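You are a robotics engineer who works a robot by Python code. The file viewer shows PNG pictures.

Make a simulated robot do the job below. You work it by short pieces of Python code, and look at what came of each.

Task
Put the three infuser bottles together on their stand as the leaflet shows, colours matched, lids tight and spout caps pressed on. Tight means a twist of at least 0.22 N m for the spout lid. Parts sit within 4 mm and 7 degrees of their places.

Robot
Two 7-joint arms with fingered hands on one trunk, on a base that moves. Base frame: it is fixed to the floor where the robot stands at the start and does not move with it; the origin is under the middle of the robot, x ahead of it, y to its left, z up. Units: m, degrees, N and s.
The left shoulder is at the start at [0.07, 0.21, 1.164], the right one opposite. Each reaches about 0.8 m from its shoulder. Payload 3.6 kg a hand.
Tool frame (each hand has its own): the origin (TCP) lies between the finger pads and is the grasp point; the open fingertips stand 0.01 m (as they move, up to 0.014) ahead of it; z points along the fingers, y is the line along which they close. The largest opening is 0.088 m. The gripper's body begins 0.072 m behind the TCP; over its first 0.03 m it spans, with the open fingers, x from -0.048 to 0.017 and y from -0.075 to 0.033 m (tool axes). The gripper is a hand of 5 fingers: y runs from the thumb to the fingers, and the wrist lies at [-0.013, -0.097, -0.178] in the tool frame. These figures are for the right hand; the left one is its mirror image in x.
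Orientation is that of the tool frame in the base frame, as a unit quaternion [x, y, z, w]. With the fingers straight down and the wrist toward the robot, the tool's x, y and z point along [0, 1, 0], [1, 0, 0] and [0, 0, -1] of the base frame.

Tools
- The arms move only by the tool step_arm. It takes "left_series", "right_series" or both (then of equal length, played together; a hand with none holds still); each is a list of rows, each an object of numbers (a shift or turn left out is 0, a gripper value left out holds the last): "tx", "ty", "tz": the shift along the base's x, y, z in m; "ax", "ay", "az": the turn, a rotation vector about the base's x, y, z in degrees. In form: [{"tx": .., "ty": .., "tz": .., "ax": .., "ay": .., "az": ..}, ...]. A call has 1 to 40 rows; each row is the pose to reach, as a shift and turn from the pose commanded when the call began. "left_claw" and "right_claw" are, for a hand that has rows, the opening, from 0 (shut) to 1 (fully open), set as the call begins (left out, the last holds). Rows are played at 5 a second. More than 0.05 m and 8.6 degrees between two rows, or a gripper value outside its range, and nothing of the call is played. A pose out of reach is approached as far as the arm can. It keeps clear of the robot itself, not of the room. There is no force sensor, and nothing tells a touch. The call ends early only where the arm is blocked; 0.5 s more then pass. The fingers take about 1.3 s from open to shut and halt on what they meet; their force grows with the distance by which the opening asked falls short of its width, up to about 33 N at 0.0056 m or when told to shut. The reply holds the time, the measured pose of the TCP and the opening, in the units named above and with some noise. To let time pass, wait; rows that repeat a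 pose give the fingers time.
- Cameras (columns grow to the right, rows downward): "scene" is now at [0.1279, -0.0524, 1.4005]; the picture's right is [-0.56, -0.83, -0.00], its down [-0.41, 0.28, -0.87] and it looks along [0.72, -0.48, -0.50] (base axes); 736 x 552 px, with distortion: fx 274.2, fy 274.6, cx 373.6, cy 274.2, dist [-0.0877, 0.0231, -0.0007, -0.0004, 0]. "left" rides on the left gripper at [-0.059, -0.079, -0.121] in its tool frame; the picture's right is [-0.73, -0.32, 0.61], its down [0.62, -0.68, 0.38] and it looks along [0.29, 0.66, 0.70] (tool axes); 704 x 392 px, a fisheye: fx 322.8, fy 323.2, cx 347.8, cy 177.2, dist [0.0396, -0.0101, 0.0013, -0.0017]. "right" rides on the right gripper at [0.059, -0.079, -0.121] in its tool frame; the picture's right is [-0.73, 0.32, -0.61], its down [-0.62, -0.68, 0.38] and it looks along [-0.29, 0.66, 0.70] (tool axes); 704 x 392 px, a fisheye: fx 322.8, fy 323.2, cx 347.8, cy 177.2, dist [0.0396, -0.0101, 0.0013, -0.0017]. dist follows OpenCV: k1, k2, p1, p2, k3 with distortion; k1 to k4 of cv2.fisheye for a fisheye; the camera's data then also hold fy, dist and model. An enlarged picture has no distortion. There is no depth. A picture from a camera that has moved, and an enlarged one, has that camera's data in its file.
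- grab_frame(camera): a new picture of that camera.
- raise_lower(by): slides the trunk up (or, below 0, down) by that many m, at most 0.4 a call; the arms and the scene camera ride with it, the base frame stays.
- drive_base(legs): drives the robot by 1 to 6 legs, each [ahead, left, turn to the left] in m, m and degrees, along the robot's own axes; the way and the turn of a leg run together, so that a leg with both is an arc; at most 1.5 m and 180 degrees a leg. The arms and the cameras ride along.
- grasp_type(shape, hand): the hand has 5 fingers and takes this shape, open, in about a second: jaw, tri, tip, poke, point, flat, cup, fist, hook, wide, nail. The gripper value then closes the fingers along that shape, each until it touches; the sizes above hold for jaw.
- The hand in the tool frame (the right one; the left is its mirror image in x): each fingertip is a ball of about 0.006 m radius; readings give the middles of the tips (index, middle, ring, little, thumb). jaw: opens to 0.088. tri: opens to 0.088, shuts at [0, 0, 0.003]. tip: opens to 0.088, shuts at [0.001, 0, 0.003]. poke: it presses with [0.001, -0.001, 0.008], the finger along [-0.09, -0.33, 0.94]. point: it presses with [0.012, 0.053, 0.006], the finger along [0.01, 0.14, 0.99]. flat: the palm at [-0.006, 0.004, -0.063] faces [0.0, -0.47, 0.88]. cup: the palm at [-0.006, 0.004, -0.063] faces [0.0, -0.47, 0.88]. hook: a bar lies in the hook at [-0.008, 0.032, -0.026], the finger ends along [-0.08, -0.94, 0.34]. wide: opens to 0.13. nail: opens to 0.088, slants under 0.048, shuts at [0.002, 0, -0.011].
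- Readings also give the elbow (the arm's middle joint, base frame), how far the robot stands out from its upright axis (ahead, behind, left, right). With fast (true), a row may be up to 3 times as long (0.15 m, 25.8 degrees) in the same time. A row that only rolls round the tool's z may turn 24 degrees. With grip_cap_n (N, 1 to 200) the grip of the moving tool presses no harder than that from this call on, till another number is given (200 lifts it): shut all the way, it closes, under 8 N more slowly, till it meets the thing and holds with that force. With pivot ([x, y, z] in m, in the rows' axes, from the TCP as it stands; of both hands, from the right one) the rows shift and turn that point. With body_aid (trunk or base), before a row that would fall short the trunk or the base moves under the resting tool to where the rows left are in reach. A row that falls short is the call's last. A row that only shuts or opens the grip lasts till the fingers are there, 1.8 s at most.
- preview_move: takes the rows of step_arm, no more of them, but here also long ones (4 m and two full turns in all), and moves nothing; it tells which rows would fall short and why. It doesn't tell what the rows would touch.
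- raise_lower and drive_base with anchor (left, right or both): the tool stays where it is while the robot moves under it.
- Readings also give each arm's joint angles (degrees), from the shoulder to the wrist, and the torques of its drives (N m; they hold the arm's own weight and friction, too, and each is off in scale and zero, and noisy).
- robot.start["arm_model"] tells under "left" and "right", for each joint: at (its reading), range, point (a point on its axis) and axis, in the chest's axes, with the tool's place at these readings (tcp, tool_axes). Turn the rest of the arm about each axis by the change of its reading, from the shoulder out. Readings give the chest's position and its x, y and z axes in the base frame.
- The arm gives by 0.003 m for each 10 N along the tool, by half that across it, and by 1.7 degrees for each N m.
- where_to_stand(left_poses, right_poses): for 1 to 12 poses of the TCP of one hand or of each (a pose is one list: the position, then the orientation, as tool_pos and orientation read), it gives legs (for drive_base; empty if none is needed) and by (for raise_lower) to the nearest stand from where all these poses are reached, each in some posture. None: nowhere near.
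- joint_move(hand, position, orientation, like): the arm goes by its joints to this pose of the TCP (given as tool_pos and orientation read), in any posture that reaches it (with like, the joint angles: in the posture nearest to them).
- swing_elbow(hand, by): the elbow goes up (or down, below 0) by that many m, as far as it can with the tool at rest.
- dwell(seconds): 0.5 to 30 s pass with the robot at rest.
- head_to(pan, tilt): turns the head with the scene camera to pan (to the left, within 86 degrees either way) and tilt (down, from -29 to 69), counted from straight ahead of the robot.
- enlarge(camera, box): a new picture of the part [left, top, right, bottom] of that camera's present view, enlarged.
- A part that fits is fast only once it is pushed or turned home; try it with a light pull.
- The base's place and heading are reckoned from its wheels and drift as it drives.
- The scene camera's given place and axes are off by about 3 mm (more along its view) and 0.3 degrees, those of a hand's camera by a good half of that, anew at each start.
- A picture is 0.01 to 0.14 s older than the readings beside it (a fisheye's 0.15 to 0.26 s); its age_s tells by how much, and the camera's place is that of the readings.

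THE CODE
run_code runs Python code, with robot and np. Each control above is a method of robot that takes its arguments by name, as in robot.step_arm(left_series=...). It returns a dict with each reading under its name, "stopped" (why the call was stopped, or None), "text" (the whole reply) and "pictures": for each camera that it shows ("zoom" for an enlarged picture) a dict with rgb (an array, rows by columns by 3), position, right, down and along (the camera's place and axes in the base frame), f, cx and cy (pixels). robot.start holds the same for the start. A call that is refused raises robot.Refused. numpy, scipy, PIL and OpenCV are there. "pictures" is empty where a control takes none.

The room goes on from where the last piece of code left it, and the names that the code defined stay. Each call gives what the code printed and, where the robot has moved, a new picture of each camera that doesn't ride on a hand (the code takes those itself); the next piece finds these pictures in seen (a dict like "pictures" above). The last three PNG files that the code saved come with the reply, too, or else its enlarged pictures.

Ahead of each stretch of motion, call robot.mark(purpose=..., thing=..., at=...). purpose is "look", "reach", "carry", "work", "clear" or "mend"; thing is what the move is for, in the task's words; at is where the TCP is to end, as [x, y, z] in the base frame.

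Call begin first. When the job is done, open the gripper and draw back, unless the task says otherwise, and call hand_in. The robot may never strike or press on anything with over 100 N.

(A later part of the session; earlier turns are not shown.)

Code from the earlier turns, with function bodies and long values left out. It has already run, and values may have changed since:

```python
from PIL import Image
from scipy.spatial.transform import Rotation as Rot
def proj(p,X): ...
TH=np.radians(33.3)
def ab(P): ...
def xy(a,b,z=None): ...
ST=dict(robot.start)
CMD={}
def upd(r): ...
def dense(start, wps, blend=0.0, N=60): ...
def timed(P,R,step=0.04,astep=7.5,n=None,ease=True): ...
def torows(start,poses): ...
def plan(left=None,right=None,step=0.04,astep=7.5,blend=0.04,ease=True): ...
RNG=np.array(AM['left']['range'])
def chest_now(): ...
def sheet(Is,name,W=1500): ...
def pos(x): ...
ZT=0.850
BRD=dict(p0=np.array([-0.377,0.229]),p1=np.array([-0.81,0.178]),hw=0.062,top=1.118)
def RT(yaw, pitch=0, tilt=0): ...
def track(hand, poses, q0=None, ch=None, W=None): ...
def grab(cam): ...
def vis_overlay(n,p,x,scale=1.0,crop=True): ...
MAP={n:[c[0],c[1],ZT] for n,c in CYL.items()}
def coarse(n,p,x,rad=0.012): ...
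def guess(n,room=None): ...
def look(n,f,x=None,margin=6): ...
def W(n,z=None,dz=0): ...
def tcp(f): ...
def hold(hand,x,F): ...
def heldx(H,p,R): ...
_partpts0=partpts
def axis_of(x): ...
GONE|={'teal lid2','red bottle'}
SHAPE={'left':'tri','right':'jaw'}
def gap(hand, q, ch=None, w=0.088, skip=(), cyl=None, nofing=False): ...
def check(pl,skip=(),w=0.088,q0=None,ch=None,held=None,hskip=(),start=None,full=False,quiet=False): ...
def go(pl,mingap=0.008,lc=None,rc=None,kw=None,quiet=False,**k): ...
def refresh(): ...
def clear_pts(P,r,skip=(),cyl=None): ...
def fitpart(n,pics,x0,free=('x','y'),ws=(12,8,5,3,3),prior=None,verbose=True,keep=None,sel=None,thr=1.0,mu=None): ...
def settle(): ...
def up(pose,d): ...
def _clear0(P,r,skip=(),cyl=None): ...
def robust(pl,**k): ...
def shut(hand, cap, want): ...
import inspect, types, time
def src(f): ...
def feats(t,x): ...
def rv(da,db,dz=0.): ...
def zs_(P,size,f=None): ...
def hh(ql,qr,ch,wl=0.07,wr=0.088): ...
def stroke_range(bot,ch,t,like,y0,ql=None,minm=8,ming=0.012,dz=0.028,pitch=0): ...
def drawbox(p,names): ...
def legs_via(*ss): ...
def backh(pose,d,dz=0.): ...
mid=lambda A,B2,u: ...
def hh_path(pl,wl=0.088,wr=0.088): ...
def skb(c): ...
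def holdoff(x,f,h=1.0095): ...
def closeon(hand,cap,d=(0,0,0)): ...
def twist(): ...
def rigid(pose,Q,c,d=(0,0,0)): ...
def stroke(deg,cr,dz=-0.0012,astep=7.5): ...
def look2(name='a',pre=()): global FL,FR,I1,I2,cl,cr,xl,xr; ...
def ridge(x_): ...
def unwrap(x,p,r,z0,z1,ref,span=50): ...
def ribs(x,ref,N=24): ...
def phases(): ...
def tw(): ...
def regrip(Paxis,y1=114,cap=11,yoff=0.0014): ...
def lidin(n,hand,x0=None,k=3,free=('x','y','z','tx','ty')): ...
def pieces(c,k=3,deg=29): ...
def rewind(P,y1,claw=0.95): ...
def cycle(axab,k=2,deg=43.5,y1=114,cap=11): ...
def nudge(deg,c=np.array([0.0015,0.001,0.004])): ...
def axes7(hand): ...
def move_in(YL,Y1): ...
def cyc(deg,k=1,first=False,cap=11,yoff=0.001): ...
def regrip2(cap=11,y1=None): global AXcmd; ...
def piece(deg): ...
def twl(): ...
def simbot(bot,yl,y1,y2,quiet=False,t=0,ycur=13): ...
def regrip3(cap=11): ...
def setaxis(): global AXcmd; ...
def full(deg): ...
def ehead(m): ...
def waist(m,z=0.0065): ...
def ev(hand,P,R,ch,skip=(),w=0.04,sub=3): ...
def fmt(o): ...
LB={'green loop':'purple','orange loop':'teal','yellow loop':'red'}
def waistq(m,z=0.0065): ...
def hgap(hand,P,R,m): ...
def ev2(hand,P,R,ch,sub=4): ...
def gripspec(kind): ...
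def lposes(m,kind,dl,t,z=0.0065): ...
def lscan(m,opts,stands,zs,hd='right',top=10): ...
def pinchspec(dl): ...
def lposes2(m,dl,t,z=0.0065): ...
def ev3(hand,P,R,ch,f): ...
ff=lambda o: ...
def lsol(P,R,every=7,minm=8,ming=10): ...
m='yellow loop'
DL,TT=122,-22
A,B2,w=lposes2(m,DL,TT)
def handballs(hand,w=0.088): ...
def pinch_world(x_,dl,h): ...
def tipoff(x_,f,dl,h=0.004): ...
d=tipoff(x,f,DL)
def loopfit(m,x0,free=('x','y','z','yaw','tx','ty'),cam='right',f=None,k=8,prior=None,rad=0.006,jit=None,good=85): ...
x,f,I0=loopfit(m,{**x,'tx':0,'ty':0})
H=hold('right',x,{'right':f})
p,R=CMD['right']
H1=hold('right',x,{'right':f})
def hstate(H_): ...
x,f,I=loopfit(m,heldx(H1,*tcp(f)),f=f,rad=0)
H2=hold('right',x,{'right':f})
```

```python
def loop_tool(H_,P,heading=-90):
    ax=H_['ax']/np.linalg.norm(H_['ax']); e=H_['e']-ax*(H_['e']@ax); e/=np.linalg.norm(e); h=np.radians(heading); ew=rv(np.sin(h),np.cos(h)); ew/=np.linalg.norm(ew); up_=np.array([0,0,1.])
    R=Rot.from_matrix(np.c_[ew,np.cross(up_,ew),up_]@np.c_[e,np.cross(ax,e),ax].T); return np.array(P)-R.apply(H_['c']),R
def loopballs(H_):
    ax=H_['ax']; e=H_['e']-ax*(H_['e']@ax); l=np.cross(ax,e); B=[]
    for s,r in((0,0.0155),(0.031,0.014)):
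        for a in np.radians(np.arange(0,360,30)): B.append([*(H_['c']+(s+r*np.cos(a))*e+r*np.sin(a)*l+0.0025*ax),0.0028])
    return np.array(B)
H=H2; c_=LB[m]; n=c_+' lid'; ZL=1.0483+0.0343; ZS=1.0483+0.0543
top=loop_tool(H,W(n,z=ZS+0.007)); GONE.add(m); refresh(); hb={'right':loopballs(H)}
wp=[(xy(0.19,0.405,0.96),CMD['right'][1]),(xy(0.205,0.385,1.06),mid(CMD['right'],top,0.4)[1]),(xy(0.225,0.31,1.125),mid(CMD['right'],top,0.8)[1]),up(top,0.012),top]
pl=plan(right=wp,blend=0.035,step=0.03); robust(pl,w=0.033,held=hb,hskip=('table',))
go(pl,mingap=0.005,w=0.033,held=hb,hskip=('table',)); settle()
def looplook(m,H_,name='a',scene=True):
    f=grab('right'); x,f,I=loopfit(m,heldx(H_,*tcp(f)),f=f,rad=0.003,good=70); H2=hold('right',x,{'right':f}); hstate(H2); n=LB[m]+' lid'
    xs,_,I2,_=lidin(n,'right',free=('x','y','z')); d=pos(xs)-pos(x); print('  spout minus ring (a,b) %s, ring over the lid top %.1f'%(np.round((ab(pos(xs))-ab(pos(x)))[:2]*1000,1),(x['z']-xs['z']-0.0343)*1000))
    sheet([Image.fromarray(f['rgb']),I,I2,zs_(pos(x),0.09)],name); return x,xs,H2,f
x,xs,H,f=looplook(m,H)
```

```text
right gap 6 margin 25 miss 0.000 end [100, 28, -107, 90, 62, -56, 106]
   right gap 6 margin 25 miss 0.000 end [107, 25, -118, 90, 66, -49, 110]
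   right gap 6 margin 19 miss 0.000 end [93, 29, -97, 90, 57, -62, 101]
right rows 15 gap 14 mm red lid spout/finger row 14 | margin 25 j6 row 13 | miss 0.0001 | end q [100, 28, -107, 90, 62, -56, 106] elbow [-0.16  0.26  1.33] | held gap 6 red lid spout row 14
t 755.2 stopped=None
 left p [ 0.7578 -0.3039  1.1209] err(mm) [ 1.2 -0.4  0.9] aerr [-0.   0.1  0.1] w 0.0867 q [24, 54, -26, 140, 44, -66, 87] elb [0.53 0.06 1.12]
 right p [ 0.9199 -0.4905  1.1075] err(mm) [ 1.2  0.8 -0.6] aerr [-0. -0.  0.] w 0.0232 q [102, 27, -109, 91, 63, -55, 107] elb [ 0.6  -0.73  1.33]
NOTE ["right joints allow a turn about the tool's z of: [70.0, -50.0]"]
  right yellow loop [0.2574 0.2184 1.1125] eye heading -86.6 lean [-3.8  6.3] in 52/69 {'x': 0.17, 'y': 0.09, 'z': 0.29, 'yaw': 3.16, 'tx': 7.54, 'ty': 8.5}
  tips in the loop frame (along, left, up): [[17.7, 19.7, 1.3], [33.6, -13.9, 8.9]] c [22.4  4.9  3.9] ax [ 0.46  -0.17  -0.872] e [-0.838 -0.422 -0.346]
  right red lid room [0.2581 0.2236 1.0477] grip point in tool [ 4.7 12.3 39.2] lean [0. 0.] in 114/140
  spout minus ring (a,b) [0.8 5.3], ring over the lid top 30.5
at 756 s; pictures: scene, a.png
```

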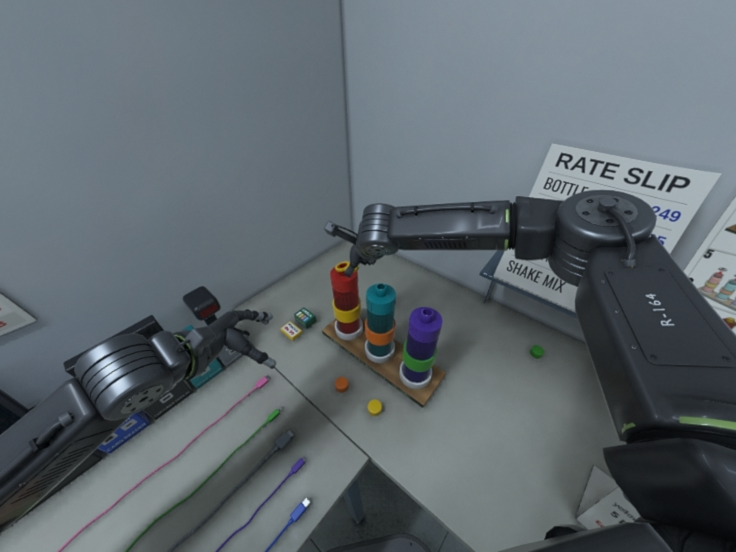

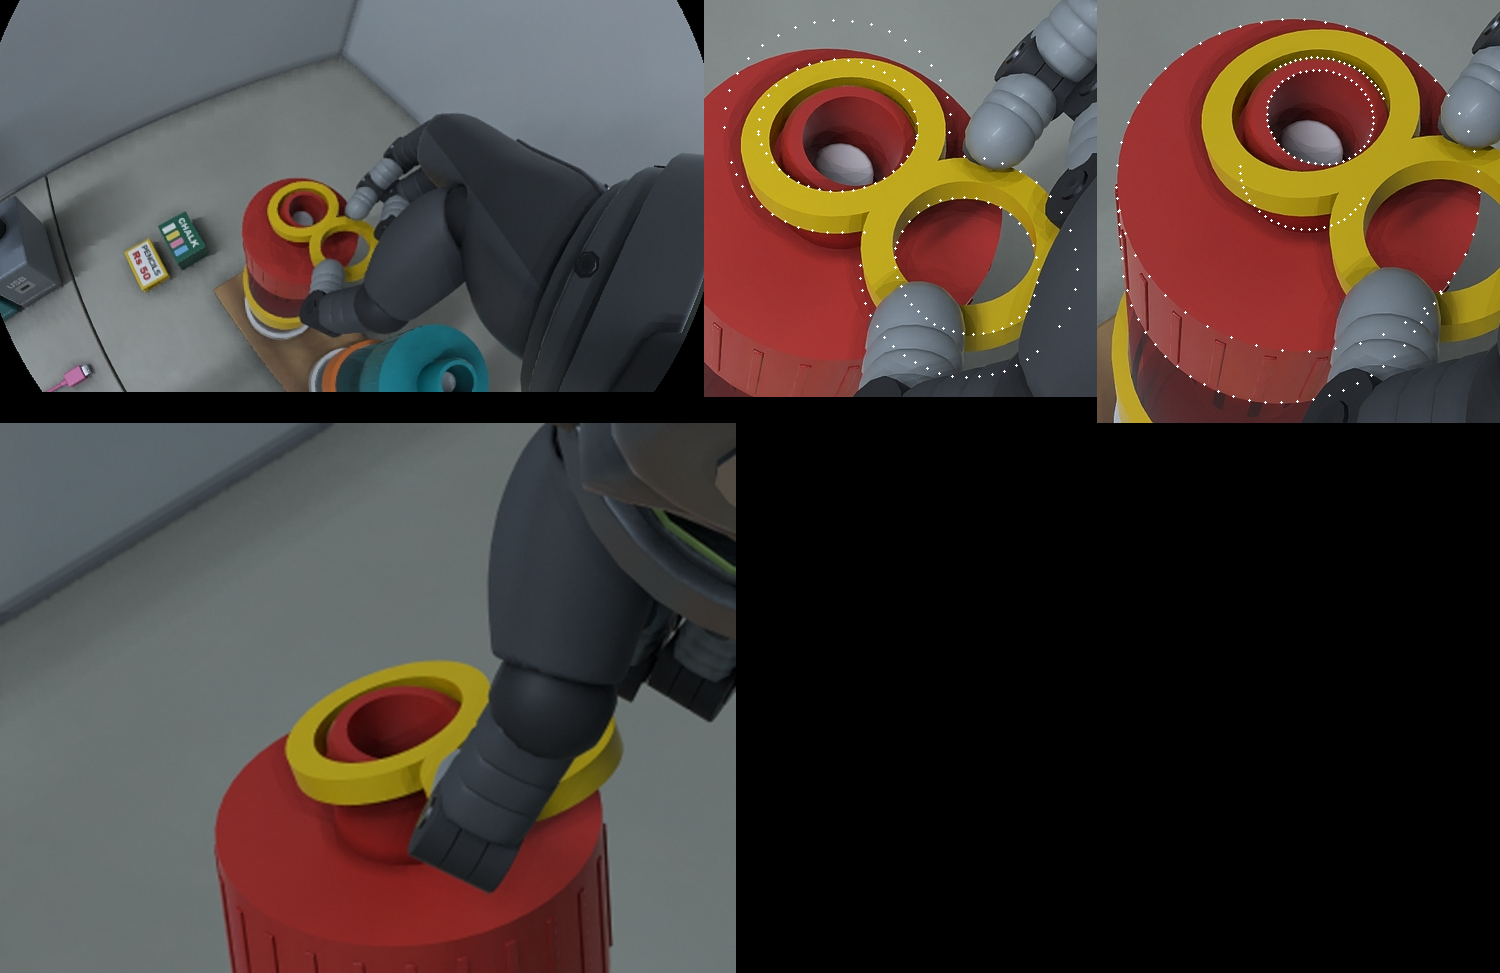

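```python
def droop_starts(H_,f,angs=(0,6,12,18,24,30,38)):
    # starts for a loop that has swung about the line between the tips
    p,R=tcp(f); T=np.array(ST['right_fingertips'])[[0,4]]; piv=T.mean(0)+np.array([0,0,0.004]); u=T[0]-T[1]; u/=np.linalg.norm(u); out=[]
    sg=np.sign(np.cross(u,H_['c']-piv)@(-H_['ax']))
    for a in angs:
        Q=Rot.from_rotvec(sg*np.radians(a)*u); out.append(heldx(dict(c=piv+Q.apply(H_['c']-piv),ax=Q.apply(H_['ax']),e=Q.apply(H_['e'])),p,R))
    return out
def loopfit2(m,starts,f,good=95):
    g=starts[len(starts)//2]; p_=look(m,f,g,margin=40); best=None; rng=np.random.default_rng(3)
    for rep in range(3):
      for s_ in starts:
        s_={k_:s_[k_]+(rng.normal()*dict(x=0.001,y=0.001,z=0.001,yaw=0.05,tx=0.03,ty=0.03)[k_] if rep else 0) for k_ in('x','y','z','yaw','tx','ty')}
        x_=fitpart(m,[p_],s_,('x','y','z','yaw','tx','ty'),ws=(18,12,8,5,3),prior={'z':0.004,'yaw':1,'tx':0.3,'ty':0.3},verbose=False)
        if best is None or x_['_in']>best['_in']: best=x_
        if best['_in']>=good and best['_in']>0.85*best['_n']: break
      if best['_in']>=0.75*good and best['_in']>0.85*best['_n']: break
    x_=best; print(' ',m,ab(pos(x_)),'eye heading %.1f'%((np.degrees(x_['yaw']-TH)+90+180)%360-180),'lean',np.round(np.degrees(np.arctan([x_['tx'],x_['ty']])),1),'in %d/%d'%(x_['_in'],x_['_n'])); return x_,vis_overlay(m,p_,x_)
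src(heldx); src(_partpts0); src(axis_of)
f=grab('right'); x,I=loopfit2(m,droop_starts(H2,f),f); H=hold('right',x,{'right':f}); hstate(H); print(np.round((ab(pos(xs))-ab(pos(x)))*1000,1)); I.save('a.png')
```

```text
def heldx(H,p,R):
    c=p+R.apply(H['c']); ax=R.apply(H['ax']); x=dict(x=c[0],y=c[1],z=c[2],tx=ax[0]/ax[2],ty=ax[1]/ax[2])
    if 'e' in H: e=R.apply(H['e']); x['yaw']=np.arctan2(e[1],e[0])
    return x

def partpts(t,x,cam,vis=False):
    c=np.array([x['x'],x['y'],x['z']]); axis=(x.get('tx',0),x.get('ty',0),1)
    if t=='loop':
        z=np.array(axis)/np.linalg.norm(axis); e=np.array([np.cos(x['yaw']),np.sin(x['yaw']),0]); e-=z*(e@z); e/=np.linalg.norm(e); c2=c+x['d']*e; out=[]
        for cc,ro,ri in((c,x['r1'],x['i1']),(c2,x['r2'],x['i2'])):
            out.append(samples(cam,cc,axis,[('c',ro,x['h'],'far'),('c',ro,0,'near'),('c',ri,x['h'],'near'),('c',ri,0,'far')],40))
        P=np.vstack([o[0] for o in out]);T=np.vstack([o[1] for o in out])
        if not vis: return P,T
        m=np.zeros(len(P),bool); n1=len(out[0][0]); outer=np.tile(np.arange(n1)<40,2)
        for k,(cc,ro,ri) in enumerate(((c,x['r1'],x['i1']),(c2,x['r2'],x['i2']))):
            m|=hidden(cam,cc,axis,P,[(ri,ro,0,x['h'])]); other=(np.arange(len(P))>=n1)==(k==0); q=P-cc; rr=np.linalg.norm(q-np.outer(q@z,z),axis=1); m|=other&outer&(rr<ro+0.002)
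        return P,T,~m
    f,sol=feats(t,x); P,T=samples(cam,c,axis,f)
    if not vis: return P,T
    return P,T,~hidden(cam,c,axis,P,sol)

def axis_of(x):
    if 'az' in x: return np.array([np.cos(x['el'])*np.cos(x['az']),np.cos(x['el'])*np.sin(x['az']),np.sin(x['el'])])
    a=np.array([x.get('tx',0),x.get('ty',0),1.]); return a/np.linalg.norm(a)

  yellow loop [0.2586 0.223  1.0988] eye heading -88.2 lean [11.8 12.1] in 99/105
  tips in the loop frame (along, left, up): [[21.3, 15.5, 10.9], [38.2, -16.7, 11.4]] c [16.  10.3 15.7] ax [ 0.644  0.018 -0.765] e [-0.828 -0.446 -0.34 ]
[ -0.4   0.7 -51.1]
at 756 s; pictures: a.png
```

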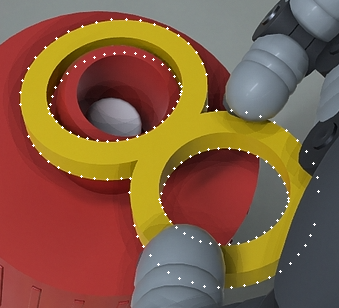

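```python
def undroop(H_,R):
    # the loop swung back about the pinch line till it is as level as it gets
    T=np.array(ST['right_fingertips'])[[0,4]]; piv=T.mean(0)-0.007*H_['ax']; u=T[0]-T[1]; u-=H_['ax']*(u@H_['ax']); u/=np.linalg.norm(u); upt=R.inv().apply([0,0,1.])
    a=max(np.radians(np.arange(-45,45,0.25)),key=lambda a:Rot.from_rotvec(a*u).apply(H_['ax'])@upt); Q=Rot.from_rotvec(a*u)
    return dict(c=piv+Q.apply(H_['c']-piv),ax=Q.apply(H_['ax']),e=Q.apply(H_['e'])),np.degrees(a)
p,R=tcp(f); Hu,a_=undroop(H,R); xu=heldx(Hu,p,R); print(a_,ab(pos(xu)),np.degrees([xu['tx'],xu['ty']]),(np.degrees(xu['yaw']-TH)+90+180)%360-180)
dxy=(pos(xs)-(pos(x)+pos(xu))/2)*[1,1,0]; print(np.round(dxy*1000,1))
sk=(n,'table'); p0,R0=CMD['right']
go({'right':[(p0+dxy*min(1,i/2)+[0,0,-0.003*i],R0) for i in range(1,6)]},mingap=0.001,w=0.03,skip=sk,quiet=True); settle(); twist()
f=grab('right'); x,I=loopfit2(m,droop_starts(Hu,f,(0,6,12,18,24)),f); H=hold('right',x,{'right':f}); hstate(H); xs,_,I2,_=lidin(n,'right',free=('x','y','z')); print(np.round((ab(pos(xs))-ab(pos(x)))*1000+[0,0,34.3],1)); sheet([I,zs_(pos(x),0.09)],'a')
```

```text
16.0 [0.2608 0.2224 1.1061] [ 4.0036 -2.1876] -90.36503992101487
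[-0.8 -1.6 -0. ]
right rows 5 gap 20 mm disc1/finger row 4 | margin 27 j6 row 0 | miss 0.0000 | end q [101, 28, -110, 90, 61, -54, 107] elbow [-0.16  0.26  1.33]
NOTE ["right joints allow a turn about the tool's z of: [70.0, -50.0]"]
 left err [ 1.2 -0.3  0.9] aerr [-0.    0.08  0.09] wrist [-0.27, 0.64, -0.03] | right err [-0.2  0.7  0. ] aerr [ 0.05 -0.01  0.18] wrist [-0.21, 0.26, -0.12] |
  yellow loop [0.257  0.2234 1.0877] eye heading -88.5 lean [6.4 2.9] in 90/94
  tips in the loop frame (along, left, up): [[21.0, 15.4, 11.2], [38.1, -18.1, 11.8]] c [19.3 10.4 12.3] ax [ 0.494  0.015 -0.869] e [-0.825 -0.454 -0.337]
  right red lid room [0.2574 0.2238 1.0477] grip point in tool [13.4 11.8 26. ] lean [0. 0.] in 117/137
[ 0.4  0.4 -5.7]
at 758 s; pictures: scene, a.png
```

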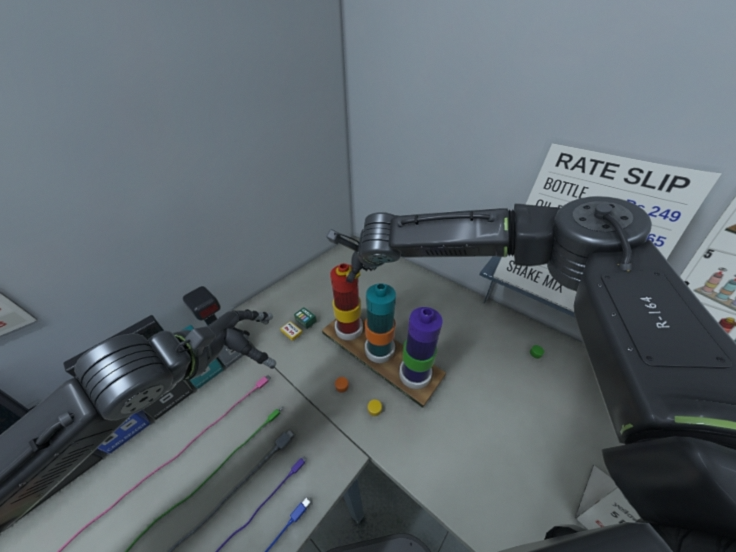

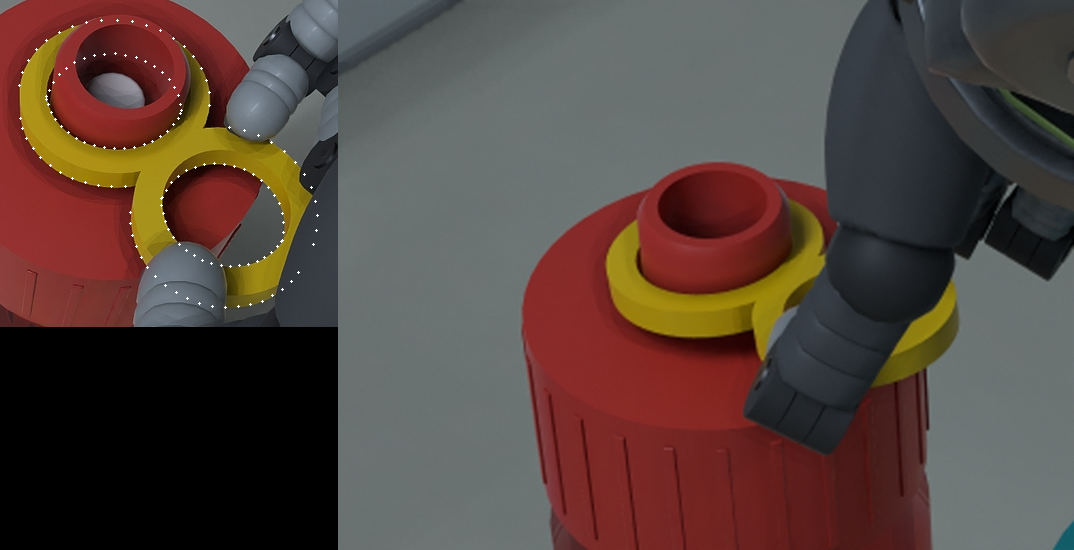

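```python
p0,R0=CMD['right']
go({'right':[(p0+[0,0,-0.0027*i],R0) for i in range(1,4)]},mingap=0.001,w=0.03,skip=sk,quiet=True); settle(); twist()
f=grab('right'); x,I=loopfit2(m,droop_starts(Hu,f,(-4,0,4,8)),f); H=hold('right',x,{'right':f}); hstate(H); xs,_,I2,_=lidin(n,'right',free=('x','y','z')); print(np.round((ab(pos(xs))-ab(pos(x)))*1000+[0,0,34.3],1)); sheet([I,zs_(pos(x),0.09)],'a')
```

```text
right rows 3 gap 12 mm disc1/finger row 2 | margin 27 j6 row 0 | miss 0.0000 | end q [99, 28, -110, 90, 60, -53, 108] elbow [-0.16  0.26  1.32]
NOTE ["right joints allow a turn about the tool's z of: [70.0, -130.0]"]
 left err [ 1.1 -0.3  0.9] aerr [-0.    0.08  0.09] wrist [-0.32, 0.65, -0.02] | right err [ 1.5 -0.   0.9] aerr [0.06 0.03 0.03] wrist [-0.29, 0.23, -0.1] |
  yellow loop [0.2582 0.2248 1.0831] eye heading -86.4 lean [-0.2  0.1] in 73/78
  tips in the loop frame (along, left, up): [[23.5, 5.2, 13.2], [31.1, -5.9, 13.1]] c [20.6  9.6 11. ] ax [ 0.405 -0.065 -0.912] e [-0.839 -0.419 -0.346]
  right red lid room [0.2578 0.2246 1.0487] grip point in tool [16.6  9.9 19.4] lean [0. 0.] in 119/135
[-0.4 -0.2 -0. ]
at 760 s; pictures: scene, a.png
```

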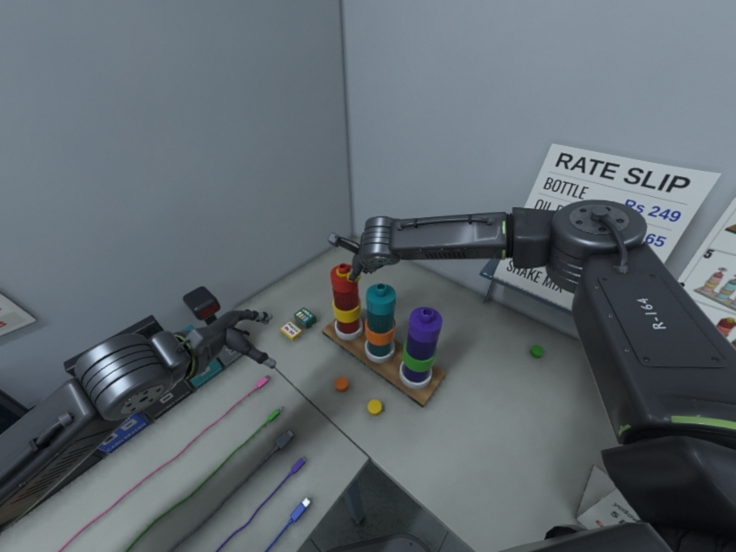

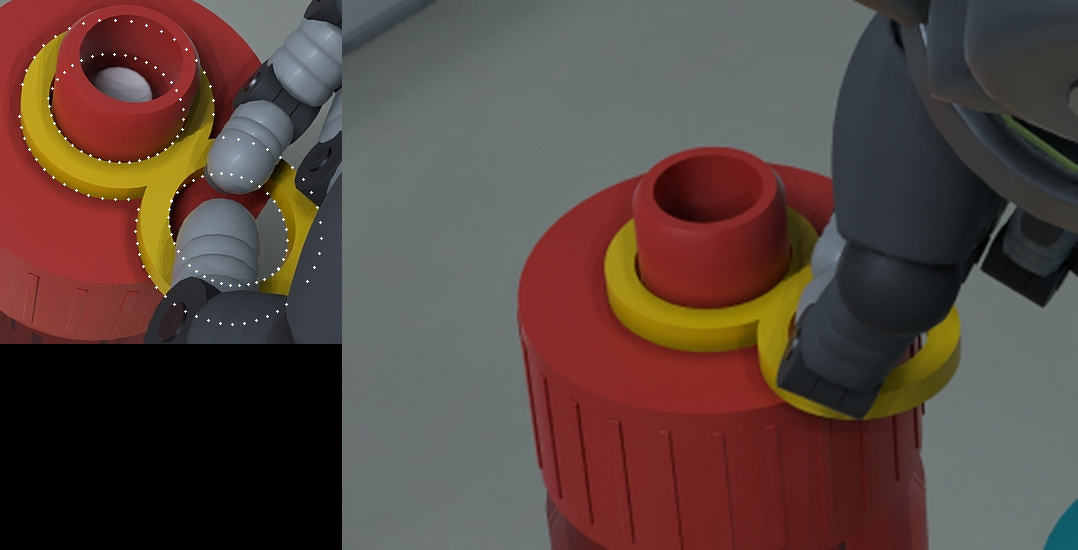

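```python
robot.mark(purpose='clear',thing='yellow loop',at=[float(v) for v in up(CMD['right'],0.05)[0]])
go(plan(right=[(CMD['right'][0]+[0,0,0.05],CMD['right'][1])]),mingap=0.001,w=0.01,skip=sk,quiet=True)
GONE.discard(m); MAP[m]=[*MAP[n][:2],1.0826,np.radians(-176.4)]; refresh()
x,f,I=loopfit(m,guess(m),free=('x','y','z','yaw'),rad=0.002,good=70); I.save('a.png')
SHAPE['right']='tip'
m='orange loop'; DL,TT=90,-10; A,B2,w=lposes2(m,DL,TT); print(ab(A[0]))
for e_ in ((-0.22,0.36,0.93),(-0.25,0.39,0.90),(-0.18,0.37,0.92)):
    wp=[(xy(0.10,0.29,1.15),RT(33,0,-15)),(xy(-0.08,0.31,1.10),A[1]),(xy(*e_),A[1]),(xy(-0.33,0.405,0.885),A[1]),up(A,0.022),A]
    cc=check(plan(right=wp,blend=0.04),w=0.036,skip=(m,'table'))
check(plan(right=wp,blend=0.04),w=0.036,skip=(m,'table'),full=True)
SHAPE['right']='nail'
```

```text
right rows 2 gap 24 mm disc1 knob/finger row 0 | margin 24 j6 row 1 | miss 0.0000 | end q [104, 28, -108, 90, 66, -57, 104] elbow [-0.16  0.26  1.35]
NOTE ["right joints allow a turn about the tool's z of: [70.0, -40.0]"]
  right yellow loop [0.2603 0.2249 1.0838] eye heading -86.4 lean [0. 0.] in 90/94 {'x': 0.06, 'y': 0.03, 'z': 0.2, 'yaw': 1.16}
[-0.4759  0.4246  0.8593]
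right rows 23 gap -10 mm board/fore row 15 | margin 10 j3 row 14 | miss 0.0001 | end q [40, 94, -117, 69, 53, 32, 64] elbow [-0.5   0.21  1.28]
right rows 23 gap -1 mm board/fore row 15 | margin 7 j3 row 15 | miss 0.0001 | end q [40, 94, -118, 69, 53, 32, 64] elbow [-0.5   0.21  1.28]
right rows 23 gap -1 mm board/fore row 15 | margin 9 j3 row 14 | miss 0.0001 | end q [49, 95, -125, 69, 51, 31, 65] elbow [-0.51  0.21  1.28]
right rows 23 gap -1 mm board/fore row 15 | margin 9 j3 row 14 | miss 0.0001 | end q [49, 95, -125, 69, 51, 31, 65] elbow [-0.51  0.21  1.28]
    [105, 32, -108, 94, 65, -57, 102] 35 red lid spout/finger
    [107, 38, -109, 100, 65, -58, 99] 30 teal lid spout/thumb
    [109, 44, -111, 105, 65, -59, 95] 35 teal lid spout/thumb
    [111, 51, -112, 110, 65, -60, 91] 59 teal lid spout/thumb
    [113, 57, -114, 115, 63, -61, 89] 46 purple lid spout/thumb
    [114, 64, -115, 121, 61, -62, 89] 40 purple lid spout/thumb
    [114, 71, -117, 126, 59, -63, 87] 47 purple lid/thumb
    [115, 79, -118, 130, 56, -64, 83] 66 shelf/fold
    [114, 86, -120, 132, 53, -63, 80] 53 shelf/fold
    [111, 90, -123, 131, 49, -58, 78] 39 shelf/fold
    [108, 93, -126, 128, 44, -52, 77] 25 shelf/fold
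    [105, 94, -130, 125, 39, -45, 78] 20 shelf/fold
    [102, 94, -133, 120, 34, -38, 80] 33 shelf/palm
    [100, 94, -137, 115, 29, -31, 83] 16 board/fore
    [98, 97, -138, 111, 29, -25, 80] 2 board/fore
    [95, 101, -136, 107, 33, -19, 72] 1 board/fore
    [89, 102, -133, 103, 39, -12, 65] 5 board/fore
    [78, 102, -127, 98, 45, -4, 60] 11 board/fore
    [61, 102, -117, 92, 47, 6, 60] 21 board/fore
    [53, 102, -115, 86, 44, 14, 66] 20 shelf/wrist
    [50, 101, -117, 79, 43, 22, 68] 16 shelf/wrist
    [49, 98, -122, 72, 46, 29, 68] 17 shelf/wrist
    [49, 95, -125, 69, 51, 31, 65] 26 shelf/wrist
at 761 s; pictures: scene, a.png
```

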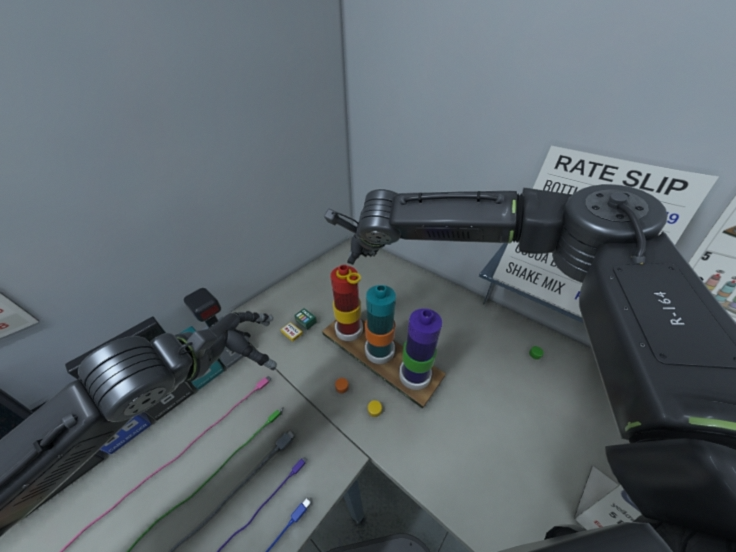

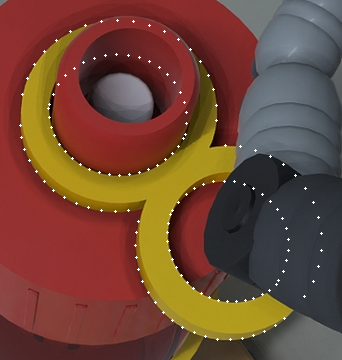

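```python
from PIL import ImageDraw
def drawedges(p,segs_,sc=1):
    I=Image.fromarray(p['rgb']); I=I.resize((I.width*sc,I.height*sc)); D=ImageDraw.Draw(I)
    for A_,B_2,col in segs_:
        P=np.array([xy(*(np.array(A_)*(1-u)+np.array(B_2)*u)) for u in np.linspace(0,1,40)]); ok=((P-p['position'])@p['along'])>0.08
        for u,v in proj(p,P)[ok]*sc: D.ellipse([u-1,v-1,u+1,v+1],fill=col)
    return I
p0_,p1_=BRD['p0'],BRD['p1']; dn=np.array([-(p1_-p0_)[1],(p1_-p0_)[0]]); dn/=np.linalg.norm(dn); dn*=np.sign(dn[1])
SG=[((*p0_,1.114),(*p1_,1.114),'red'),((*p0_,1.114),(*(p0_+dn*BRD['hb']),ZT),'red'),((*p0_,1.114),(*(p0_-dn*BRD['hw']),ZT),'red'),((0.002,0.412,1.108),(-0.8,0.412,1.108),'yellow'),((0.002,0.412,1.084),(-0.8,0.412,1.084),'yellow'),((0.002,0.412,1.108),(0.002,0.62,1.108),'yellow'),((-0.03,0.455,1.19),(-0.78,0.455,1.19),'cyan'),((-0.55,0.305,0.872),(-0.55,0.43,0.872),'lime')]
f=grab('scene'); drawedges(f,SG,2).crop((800,300,1472,1104)).save('a.png'); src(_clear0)
```

```text
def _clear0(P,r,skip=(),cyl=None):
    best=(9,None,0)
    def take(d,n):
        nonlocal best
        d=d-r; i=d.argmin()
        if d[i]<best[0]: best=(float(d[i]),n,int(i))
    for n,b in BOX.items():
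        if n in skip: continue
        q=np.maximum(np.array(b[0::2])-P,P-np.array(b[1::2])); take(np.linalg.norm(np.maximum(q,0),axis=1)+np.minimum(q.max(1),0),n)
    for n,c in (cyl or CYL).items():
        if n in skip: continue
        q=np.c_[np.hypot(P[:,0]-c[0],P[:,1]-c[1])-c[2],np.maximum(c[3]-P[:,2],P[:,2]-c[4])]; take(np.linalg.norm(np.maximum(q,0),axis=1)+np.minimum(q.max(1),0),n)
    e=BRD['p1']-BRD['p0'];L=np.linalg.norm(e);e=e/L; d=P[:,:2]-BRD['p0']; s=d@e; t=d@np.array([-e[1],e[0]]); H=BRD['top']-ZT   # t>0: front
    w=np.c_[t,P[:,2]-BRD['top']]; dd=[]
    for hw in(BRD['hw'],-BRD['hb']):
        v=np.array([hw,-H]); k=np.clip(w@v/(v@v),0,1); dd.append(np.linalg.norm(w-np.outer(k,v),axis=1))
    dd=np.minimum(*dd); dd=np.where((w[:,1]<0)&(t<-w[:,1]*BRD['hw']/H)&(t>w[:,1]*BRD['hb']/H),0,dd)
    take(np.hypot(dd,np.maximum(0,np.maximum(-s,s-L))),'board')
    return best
at 761 s; pictures: a.png
```

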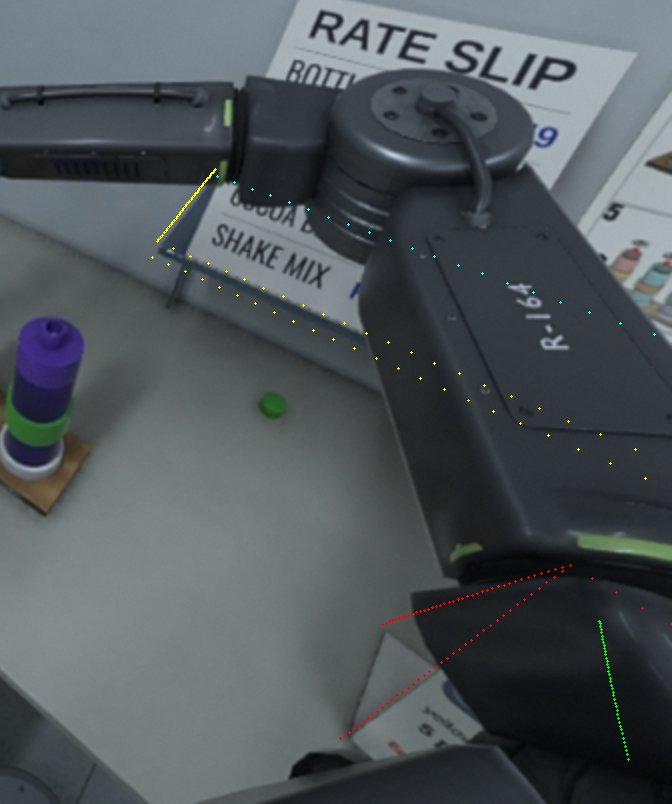

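```python
SHAPE['right']='tip'
def vias(V): return [(xy(*v[:3]),RT(v[3],v[4],v[5])) for v in V]
def pathev(wps,q0,st,w=0.036,skip=(),held=None,blend=0.04,step=0.045):
    ps=timed(*dense(st,wps,blend),step,ease=False); ch=chest_now(); tr=track('right',ps,q0,ch); G=[gap('right',q,ch,w,skip)[0] for q,e in tr]; M=[np.minimum(q-RNG[:,0],RNG[:,1]-q).min() for q,e in tr]
    if held is not None: G=[min(g,clear_pts(ab(R.apply(held[:,:3])+p),held[:,3],('table',)+tuple(skip))[0]+0.015) for g,(p,R) in zip(G,ps)]
    Q=np.array([q0]+[q for q,e in tr]); dq=np.abs(np.diff(Q,axis=0)); return np.array(G),np.array(M),max(e for q,e in tr),dq,tr[-1][0]
def optpath(V0,tail,q0,st,iters=150,sig=(0.02,0.015,0.012,6,4,5),seed=0,gcap=0.032,head=(),tmax=70,**k):
    rng=np.random.default_rng(seed)
    def cost(V):
        G,M,miss,dq,q=pathev(list(head)+vias(V)+list(tail),q0,st,**k); g=np.minimum(G,gcap)*1000; m_=np.minimum(M,16)
        return 0.5*(-g.min())+0.5*np.sqrt((np.maximum(gcap*1000-g,0)**2).sum())+0.6*np.sqrt(((16-m_)**2).sum())+5000*max(0,miss-0.0005)+0.35*len(G)+0.004*dq.sum()+0.15*max(0,dq.max()-16),G.min(),M.min(),len(G),dq.max(),q
    V=np.array(V0,float); best=cost(V); t0=time.time(); print('start',np.round(best[:5],3))
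    for i in range(iters):
        if time.time()-t0>tmax: break
        V2=V.copy(); j=rng.integers(len(V)); V2[j]+=rng.normal(size=6)*sig*(rng.random(6)<0.6)*rng.choice([0.5,1,1.6])
        if rng.random()<0.3 and len(V)>1: j2=min(j+1,len(V)-1); V2[j2]+=(V2[j]-V[j])*(j2!=j)
        c=cost(V2)
        if c[0]<best[0]: best,V=c,V2
    print('end',np.round(best[:5],3),np.round(best[5]).astype(int).tolist(),i); print(np.round(V,3).tolist()); return V
q0=np.array(ST['right_joint angles'])
V0=[(0.10,0.30,1.15,33,0,-15),(-0.04,0.34,1.04,29,0,-10),(-0.14,0.40,0.90,29,0,-10),(-0.30,0.425,0.875,29,0,-10)]
VO=optpath(V0,[up(A,0.016)],q0,CMD['right'],iters=900,skip=(m,'table'),tmax=90)
SHAPE['right']='nail'
```

```text
start [32.428  0.009 13.819 19.    10.652]
end [18.14   0.015 20.122 19.    15.324] [54, 99, -125, 72, 43, 29, 70] 460
[[0.088, 0.314, 1.141, 39.322, -1.561, -19.6], [0.013, 0.321, 1.0, 28.586, 1.541, -26.857], [-0.082, 0.358, 0.925, 26.528, -1.326, -11.337], [-0.247, 0.421, 0.886, 7.153, -5.501, -3.652]]
at 761 s; pictures: none, as the robot has not moved
```

```python
import inspect, time
fs=grab('scene'); fr=grab('right')
Image.fromarray(fs['rgb']).resize((1472,1104),Image.LANCZOS).save('/tmp/sc.png'); Image.fromarray(fr['rgb']).resize((1408,784),Image.LANCZOS).save('/tmp/r.png')
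for k,v in MAP.items(): print(k,v, k in GONE)
```

```text
red bottle [0.2587, 0.225, np.float64(0.8674746137954078)] False
teal bottle [0.145, 0.2252, np.float64(0.8674746137954078)] False
purple bottle [0.0298, 0.2257, np.float64(0.8681954685809729)] False
yellow sleeve [0.2593, 0.2254, np.float64(0.9417746137954078)] False
orange sleeve [0.1449, 0.2251, np.float64(0.9419746137954078)] False
green sleeve [0.0294, 0.2256, np.float64(0.9419954685809728)] False
red basket [np.float64(0.2594015706741464), np.float64(0.22558980379209337), np.float64(0.9547746137954077)] False
teal basket [np.float64(0.14421203261924675), np.float64(0.22546988463296175), np.float64(0.9547746137954077)] False
purple basket [np.float64(0.0292924921608665), np.float64(0.22369097538413402), np.float64(0.9554954685809728)] False
red lid [0.2587, 0.225, 1.0483] False
purple lid [0.0298, 0.2257, 1.0483] False
teal lid [0.145, 0.2252, 1.0483] False
orange cap [np.float64(0.1578883274520724), np.float64(0.08936305828894789), np.float64(0.8498779951447996)] False
yellow cap [np.float64(0.05702264019916672), np.float64(0.09681320254652541), np.float64(0.8498794093064163)] False
green cap [np.float64(-0.2014531093013497), np.float64(0.5018400573093107), np.float64(0.8498728818500692)] False
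ringR [np.float64(0.25933149719745413), np.float64(0.22505566716071182), np.float64(0.8674746137954078)] False
ringT [np.float64(0.14450000256222315), np.float64(0.22500002011709574), np.float64(0.8674746137954078)] False
ringP [np.float64(0.029428902352106205), np.float64(0.22499997555946052), np.float64(0.8674746137954078)] False
disc1 [np.float64(0.2594015706741464), np.float64(0.22558980379209337), np.float64(1.0676746137954076)] False
disc2 [np.float64(0.14421203261924675), np.float64(0.22546988463296175), np.float64(1.0676746137954076)] False
disc3 [np.float64(0.0292924921608665), np.float64(0.22369097538413402), np.float64(1.0683954685809727)] False
yellow loop [0.2587, 0.225, 1.0826, np.float64(-3.0787608005179976)] False
orange loop [np.float64(-0.4608711503488952), np.float64(0.41638122118382864), np.float64(0.84983810868559), np.float64(-2.6382903548546466)] False
green loop [np.float64(-0.4344450616656072), np.float64(0.5461251447523936), np.float64(0.849844109250899), np.float64(1.1290745612650077)] False
purple bottle2 [np.float64(0.4291346740138526), np.float64(0.35612882414831587), np.float64(0.849879967282743)] True
teal lid2 [np.float64(0.5636497625889333), np.float64(0.46271074408932056), np.float64(0.8498796560836811)] True
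red bottle2 [np.float64(0.3042614024408418), np.float64(0.49456162026275213), np.float64(0.8498894326964048)] True
yellow loop2 [np.float64(0.19472792100257258), np.float64(0.4139033834145301), np.float64(0.8498410729689927), np.float64(-3.233514102559803)] True
at 761 s; pictures: sc.png, r.png
```

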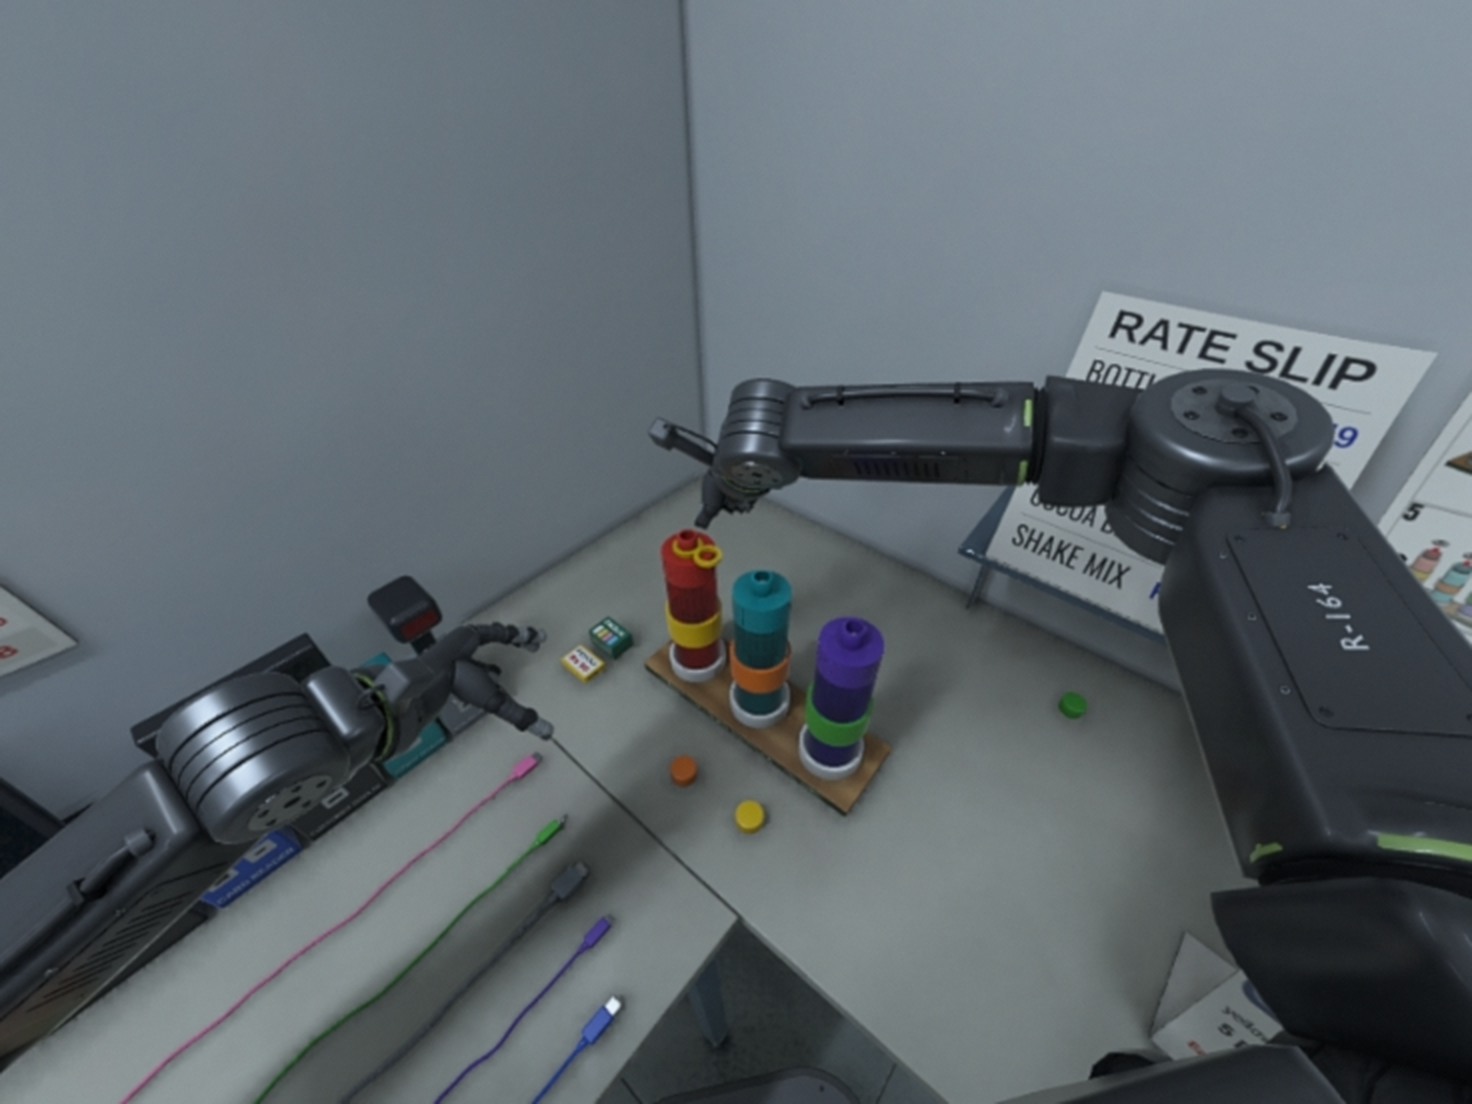

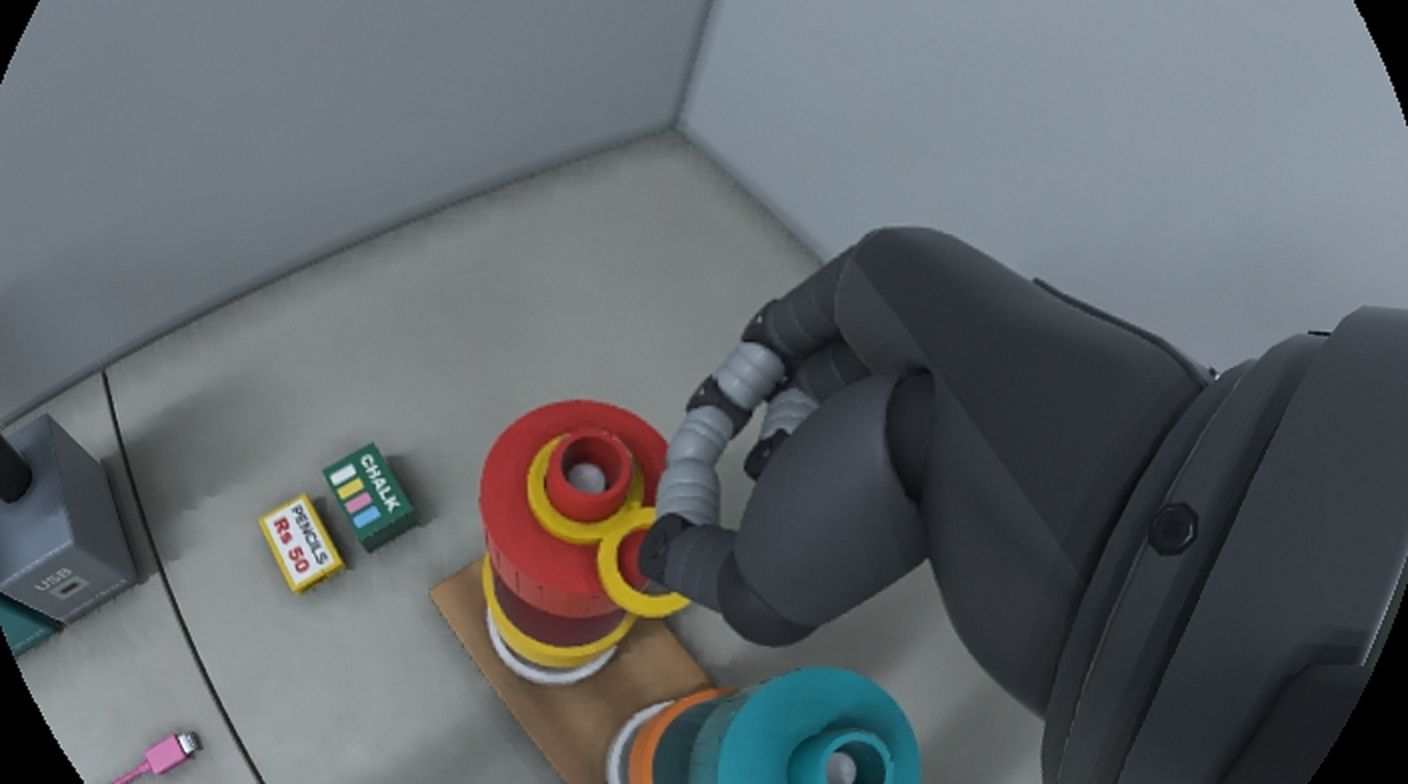

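```python
SHAPE['right']='tip'
print(ab(CMD['right'][0]), gap('right',np.array(ST['right_joint angles']),chest_now(),0.088,()))
pl=plan(right=vias(VO)+[up(A,0.016)],blend=0.04)
c=check(pl,w=0.036,full=True)
print(robust(pl,w=0.036))
hh_path(pl)
print(robot.preview_move(right_series=torows(CMD['right'],pl['right'][:40]))['text'])
```

```text
[0.2328 0.2267 1.135 ] (0.035099872694896, 'red lid spout', np.str_('finger'))
right rows 23 gap 12 mm orange loop/thumb row 21 | margin 20 j3 row 17 | miss 0.0001 | end q [54, 99, -125, 72, 43, 29, 70] elbow [-0.52  0.2   1.29]
    [104, 32, -108, 94, 66, -56, 101] 34 red lid spout/finger
    [106, 39, -109, 99, 66, -54, 96] 28 teal lid spout/thumb
    [107, 46, -110, 102, 68, -52, 89] 33 teal lid spout/thumb
    [108, 53, -111, 105, 70, -51, 81] 59 teal lid/thumb
    [107, 59, -112, 108, 68, -48, 78] 51 purple lid/thumb
    [104, 63, -114, 112, 59, -45, 85] 34 purple lid/thumb
    [98, 67, -115, 114, 49, -42, 94] 31 shelf/fold
    [93, 69, -115, 115, 38, -40, 103] 31 shelf/fold
    [89, 71, -116, 115, 31, -39, 106] 38 shelf/palm
    [87, 73, -118, 114, 30, -39, 104] 43 shelf/palm
    [86, 74, -120, 112, 29, -39, 101] 50 shelf/palm
    [85, 76, -122, 111, 29, -40, 100] 54 shelf/palm
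    [85, 79, -123, 110, 29, -40, 99] 47 shelf/wrist
    [84, 83, -124, 108, 31, -39, 98] 39 board/fore
    [84, 85, -125, 106, 32, -39, 97] 31 shelf/wrist
    [83, 88, -126, 104, 33, -37, 95] 24 shelf/wrist
    [83, 92, -126, 102, 33, -32, 91] 21 board/fore
    [81, 98, -127, 99, 34, -23, 84] 18 board/fore
    [77, 101, -126, 95, 38, -12, 75] 19 board/fore
    [64, 102, -120, 90, 43, 1, 69] 18 shelf/wrist
    [56, 101, -119, 82, 42, 14, 70] 14 orange loop/thumb
    [54, 100, -123, 76, 42, 24, 70] 12 orange loop/thumb
    [54, 99, -125, 72, 43, 29, 70] 14 orange loop/finger
   right gap 12 margin 20 miss 0.000 end [54, 99, -125, 72, 43, 29, 70]
   right gap 12 margin 13 miss 0.000 end [44, 98, -118, 72, 47, 30, 68]
   right gap 12 margin 15 miss 0.000 end [64, 100, -132, 72, 37, 27, 74]
0.011807081599025722
hand to hand 179 ('finger', 'thumb')
every row is in reach
right fingertips at the last pose, as now bent (base frame): [[0.433, -1.043, 0.886], [0.421, -1.055, 0.918], [0.411, -1.066, 0.922], [0.405, -1.075, 0.925], [0.425, -1.041, 0.887]]
at 761 s; pictures: scene
```

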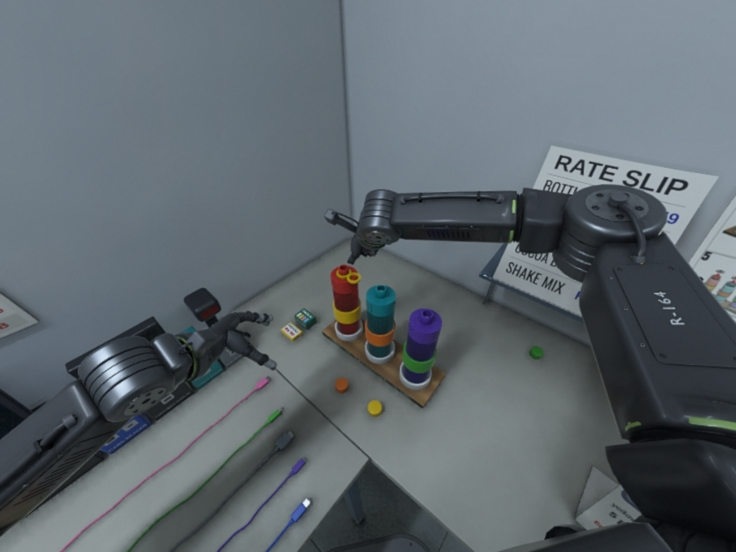

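```python
robot.mark(purpose='reach',thing='orange loop',at=[float(v) for v in A[0]])
upd(robot.grasp_type(shape='tip',hand='right')); SHAPE['right']='tip'
print(ST['right_fingertips'],ST['right_joint angles'])
pl=plan(right=vias(VO)+[up(A,0.016)],blend=0.04); PLO=pl['right']
r=go({'right':PLO[:16]},rc=0.42,w=0.06,mingap=0.012)
twist()
f=grab('right'); Image.fromarray(f['rgb']).resize((1408,784),Image.LANCZOS).save('/tmp/r.png')
c=check({'right':PLO[16:]},w=0.036,full=True)
```

```text
[[-0.0004, 0.0494, 0.0012], [-0.0069, -0.0039, -0.0394], [-0.0216, -0.0066, -0.0481], [-0.0299, -0.0072, -0.0529], [0.0002, -0.0483, 0.0023]] [103.6, 27.9, -107.2, 90.2, 65.8, -56.8, 103.6]
right rows 16 gap 22 mm purple lid/thumb row 6 | margin 21 j3 row 15 | miss 0.0001 | end q [83, 88, -126, 103, 33, -37, 95] elbow [-0.47  0.24  1.27]
t 766.0 stopped=None
 left p [ 0.7561 -0.3061  1.1215] err(mm) [-0.5 -2.6  1.5] aerr [ 0.1 -0.2  0.1] w 0.0867 q [24, 54, -26, 140, 44, -66, 86] elb [0.53 0.06 1.12]
 right p [ 0.6264 -0.9075  0.8891] err(mm) [ 0.2 -1.2 -0.4] aerr [ 0.2 -0.2  0.1] w 0.0362 q [77, 88, -119, 104, 34, -38, 94] elb [ 0.33 -0.88  1.27]
NOTE ["right joints allow a turn about the tool's z of: [120.0, -20.0]"]
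 left err [-0.5 -2.6  1.5] aerr [ 0.11 -0.17  0.11] wrist [-0.25, 0.57, -0.07] | right err [ 0.2 -1.2 -0.4] aerr [ 0.17 -0.16  0.15] wrist [-0.13, 0.1, -0.09] |
right rows 7 gap 12 mm orange loop/thumb row 5 | margin 18 j3 row 6 | miss 0.0001 | end q [60, 100, -129, 72, 38, 27, 73] elbow [-0.52  0.2   1.29]
    [76, 92, -120, 102, 33, -32, 91] 21 shelf/wrist
    [74, 97, -121, 99, 33, -22, 86] 20 shelf/wrist
    [71, 100, -121, 96, 35, -12, 80] 19 shelf/wrist
    [64, 102, -119, 90, 37, 0, 75] 18 shelf/wrist
    [60, 102, -121, 83, 36, 13, 75] 14 orange loop/thumb
    [60, 101, -126, 76, 37, 23, 74] 12 orange loop/thumb
    [60, 100, -129, 72, 38, 27, 73] 14 orange loop/finger
at 766 s; pictures: scene, r.png
```

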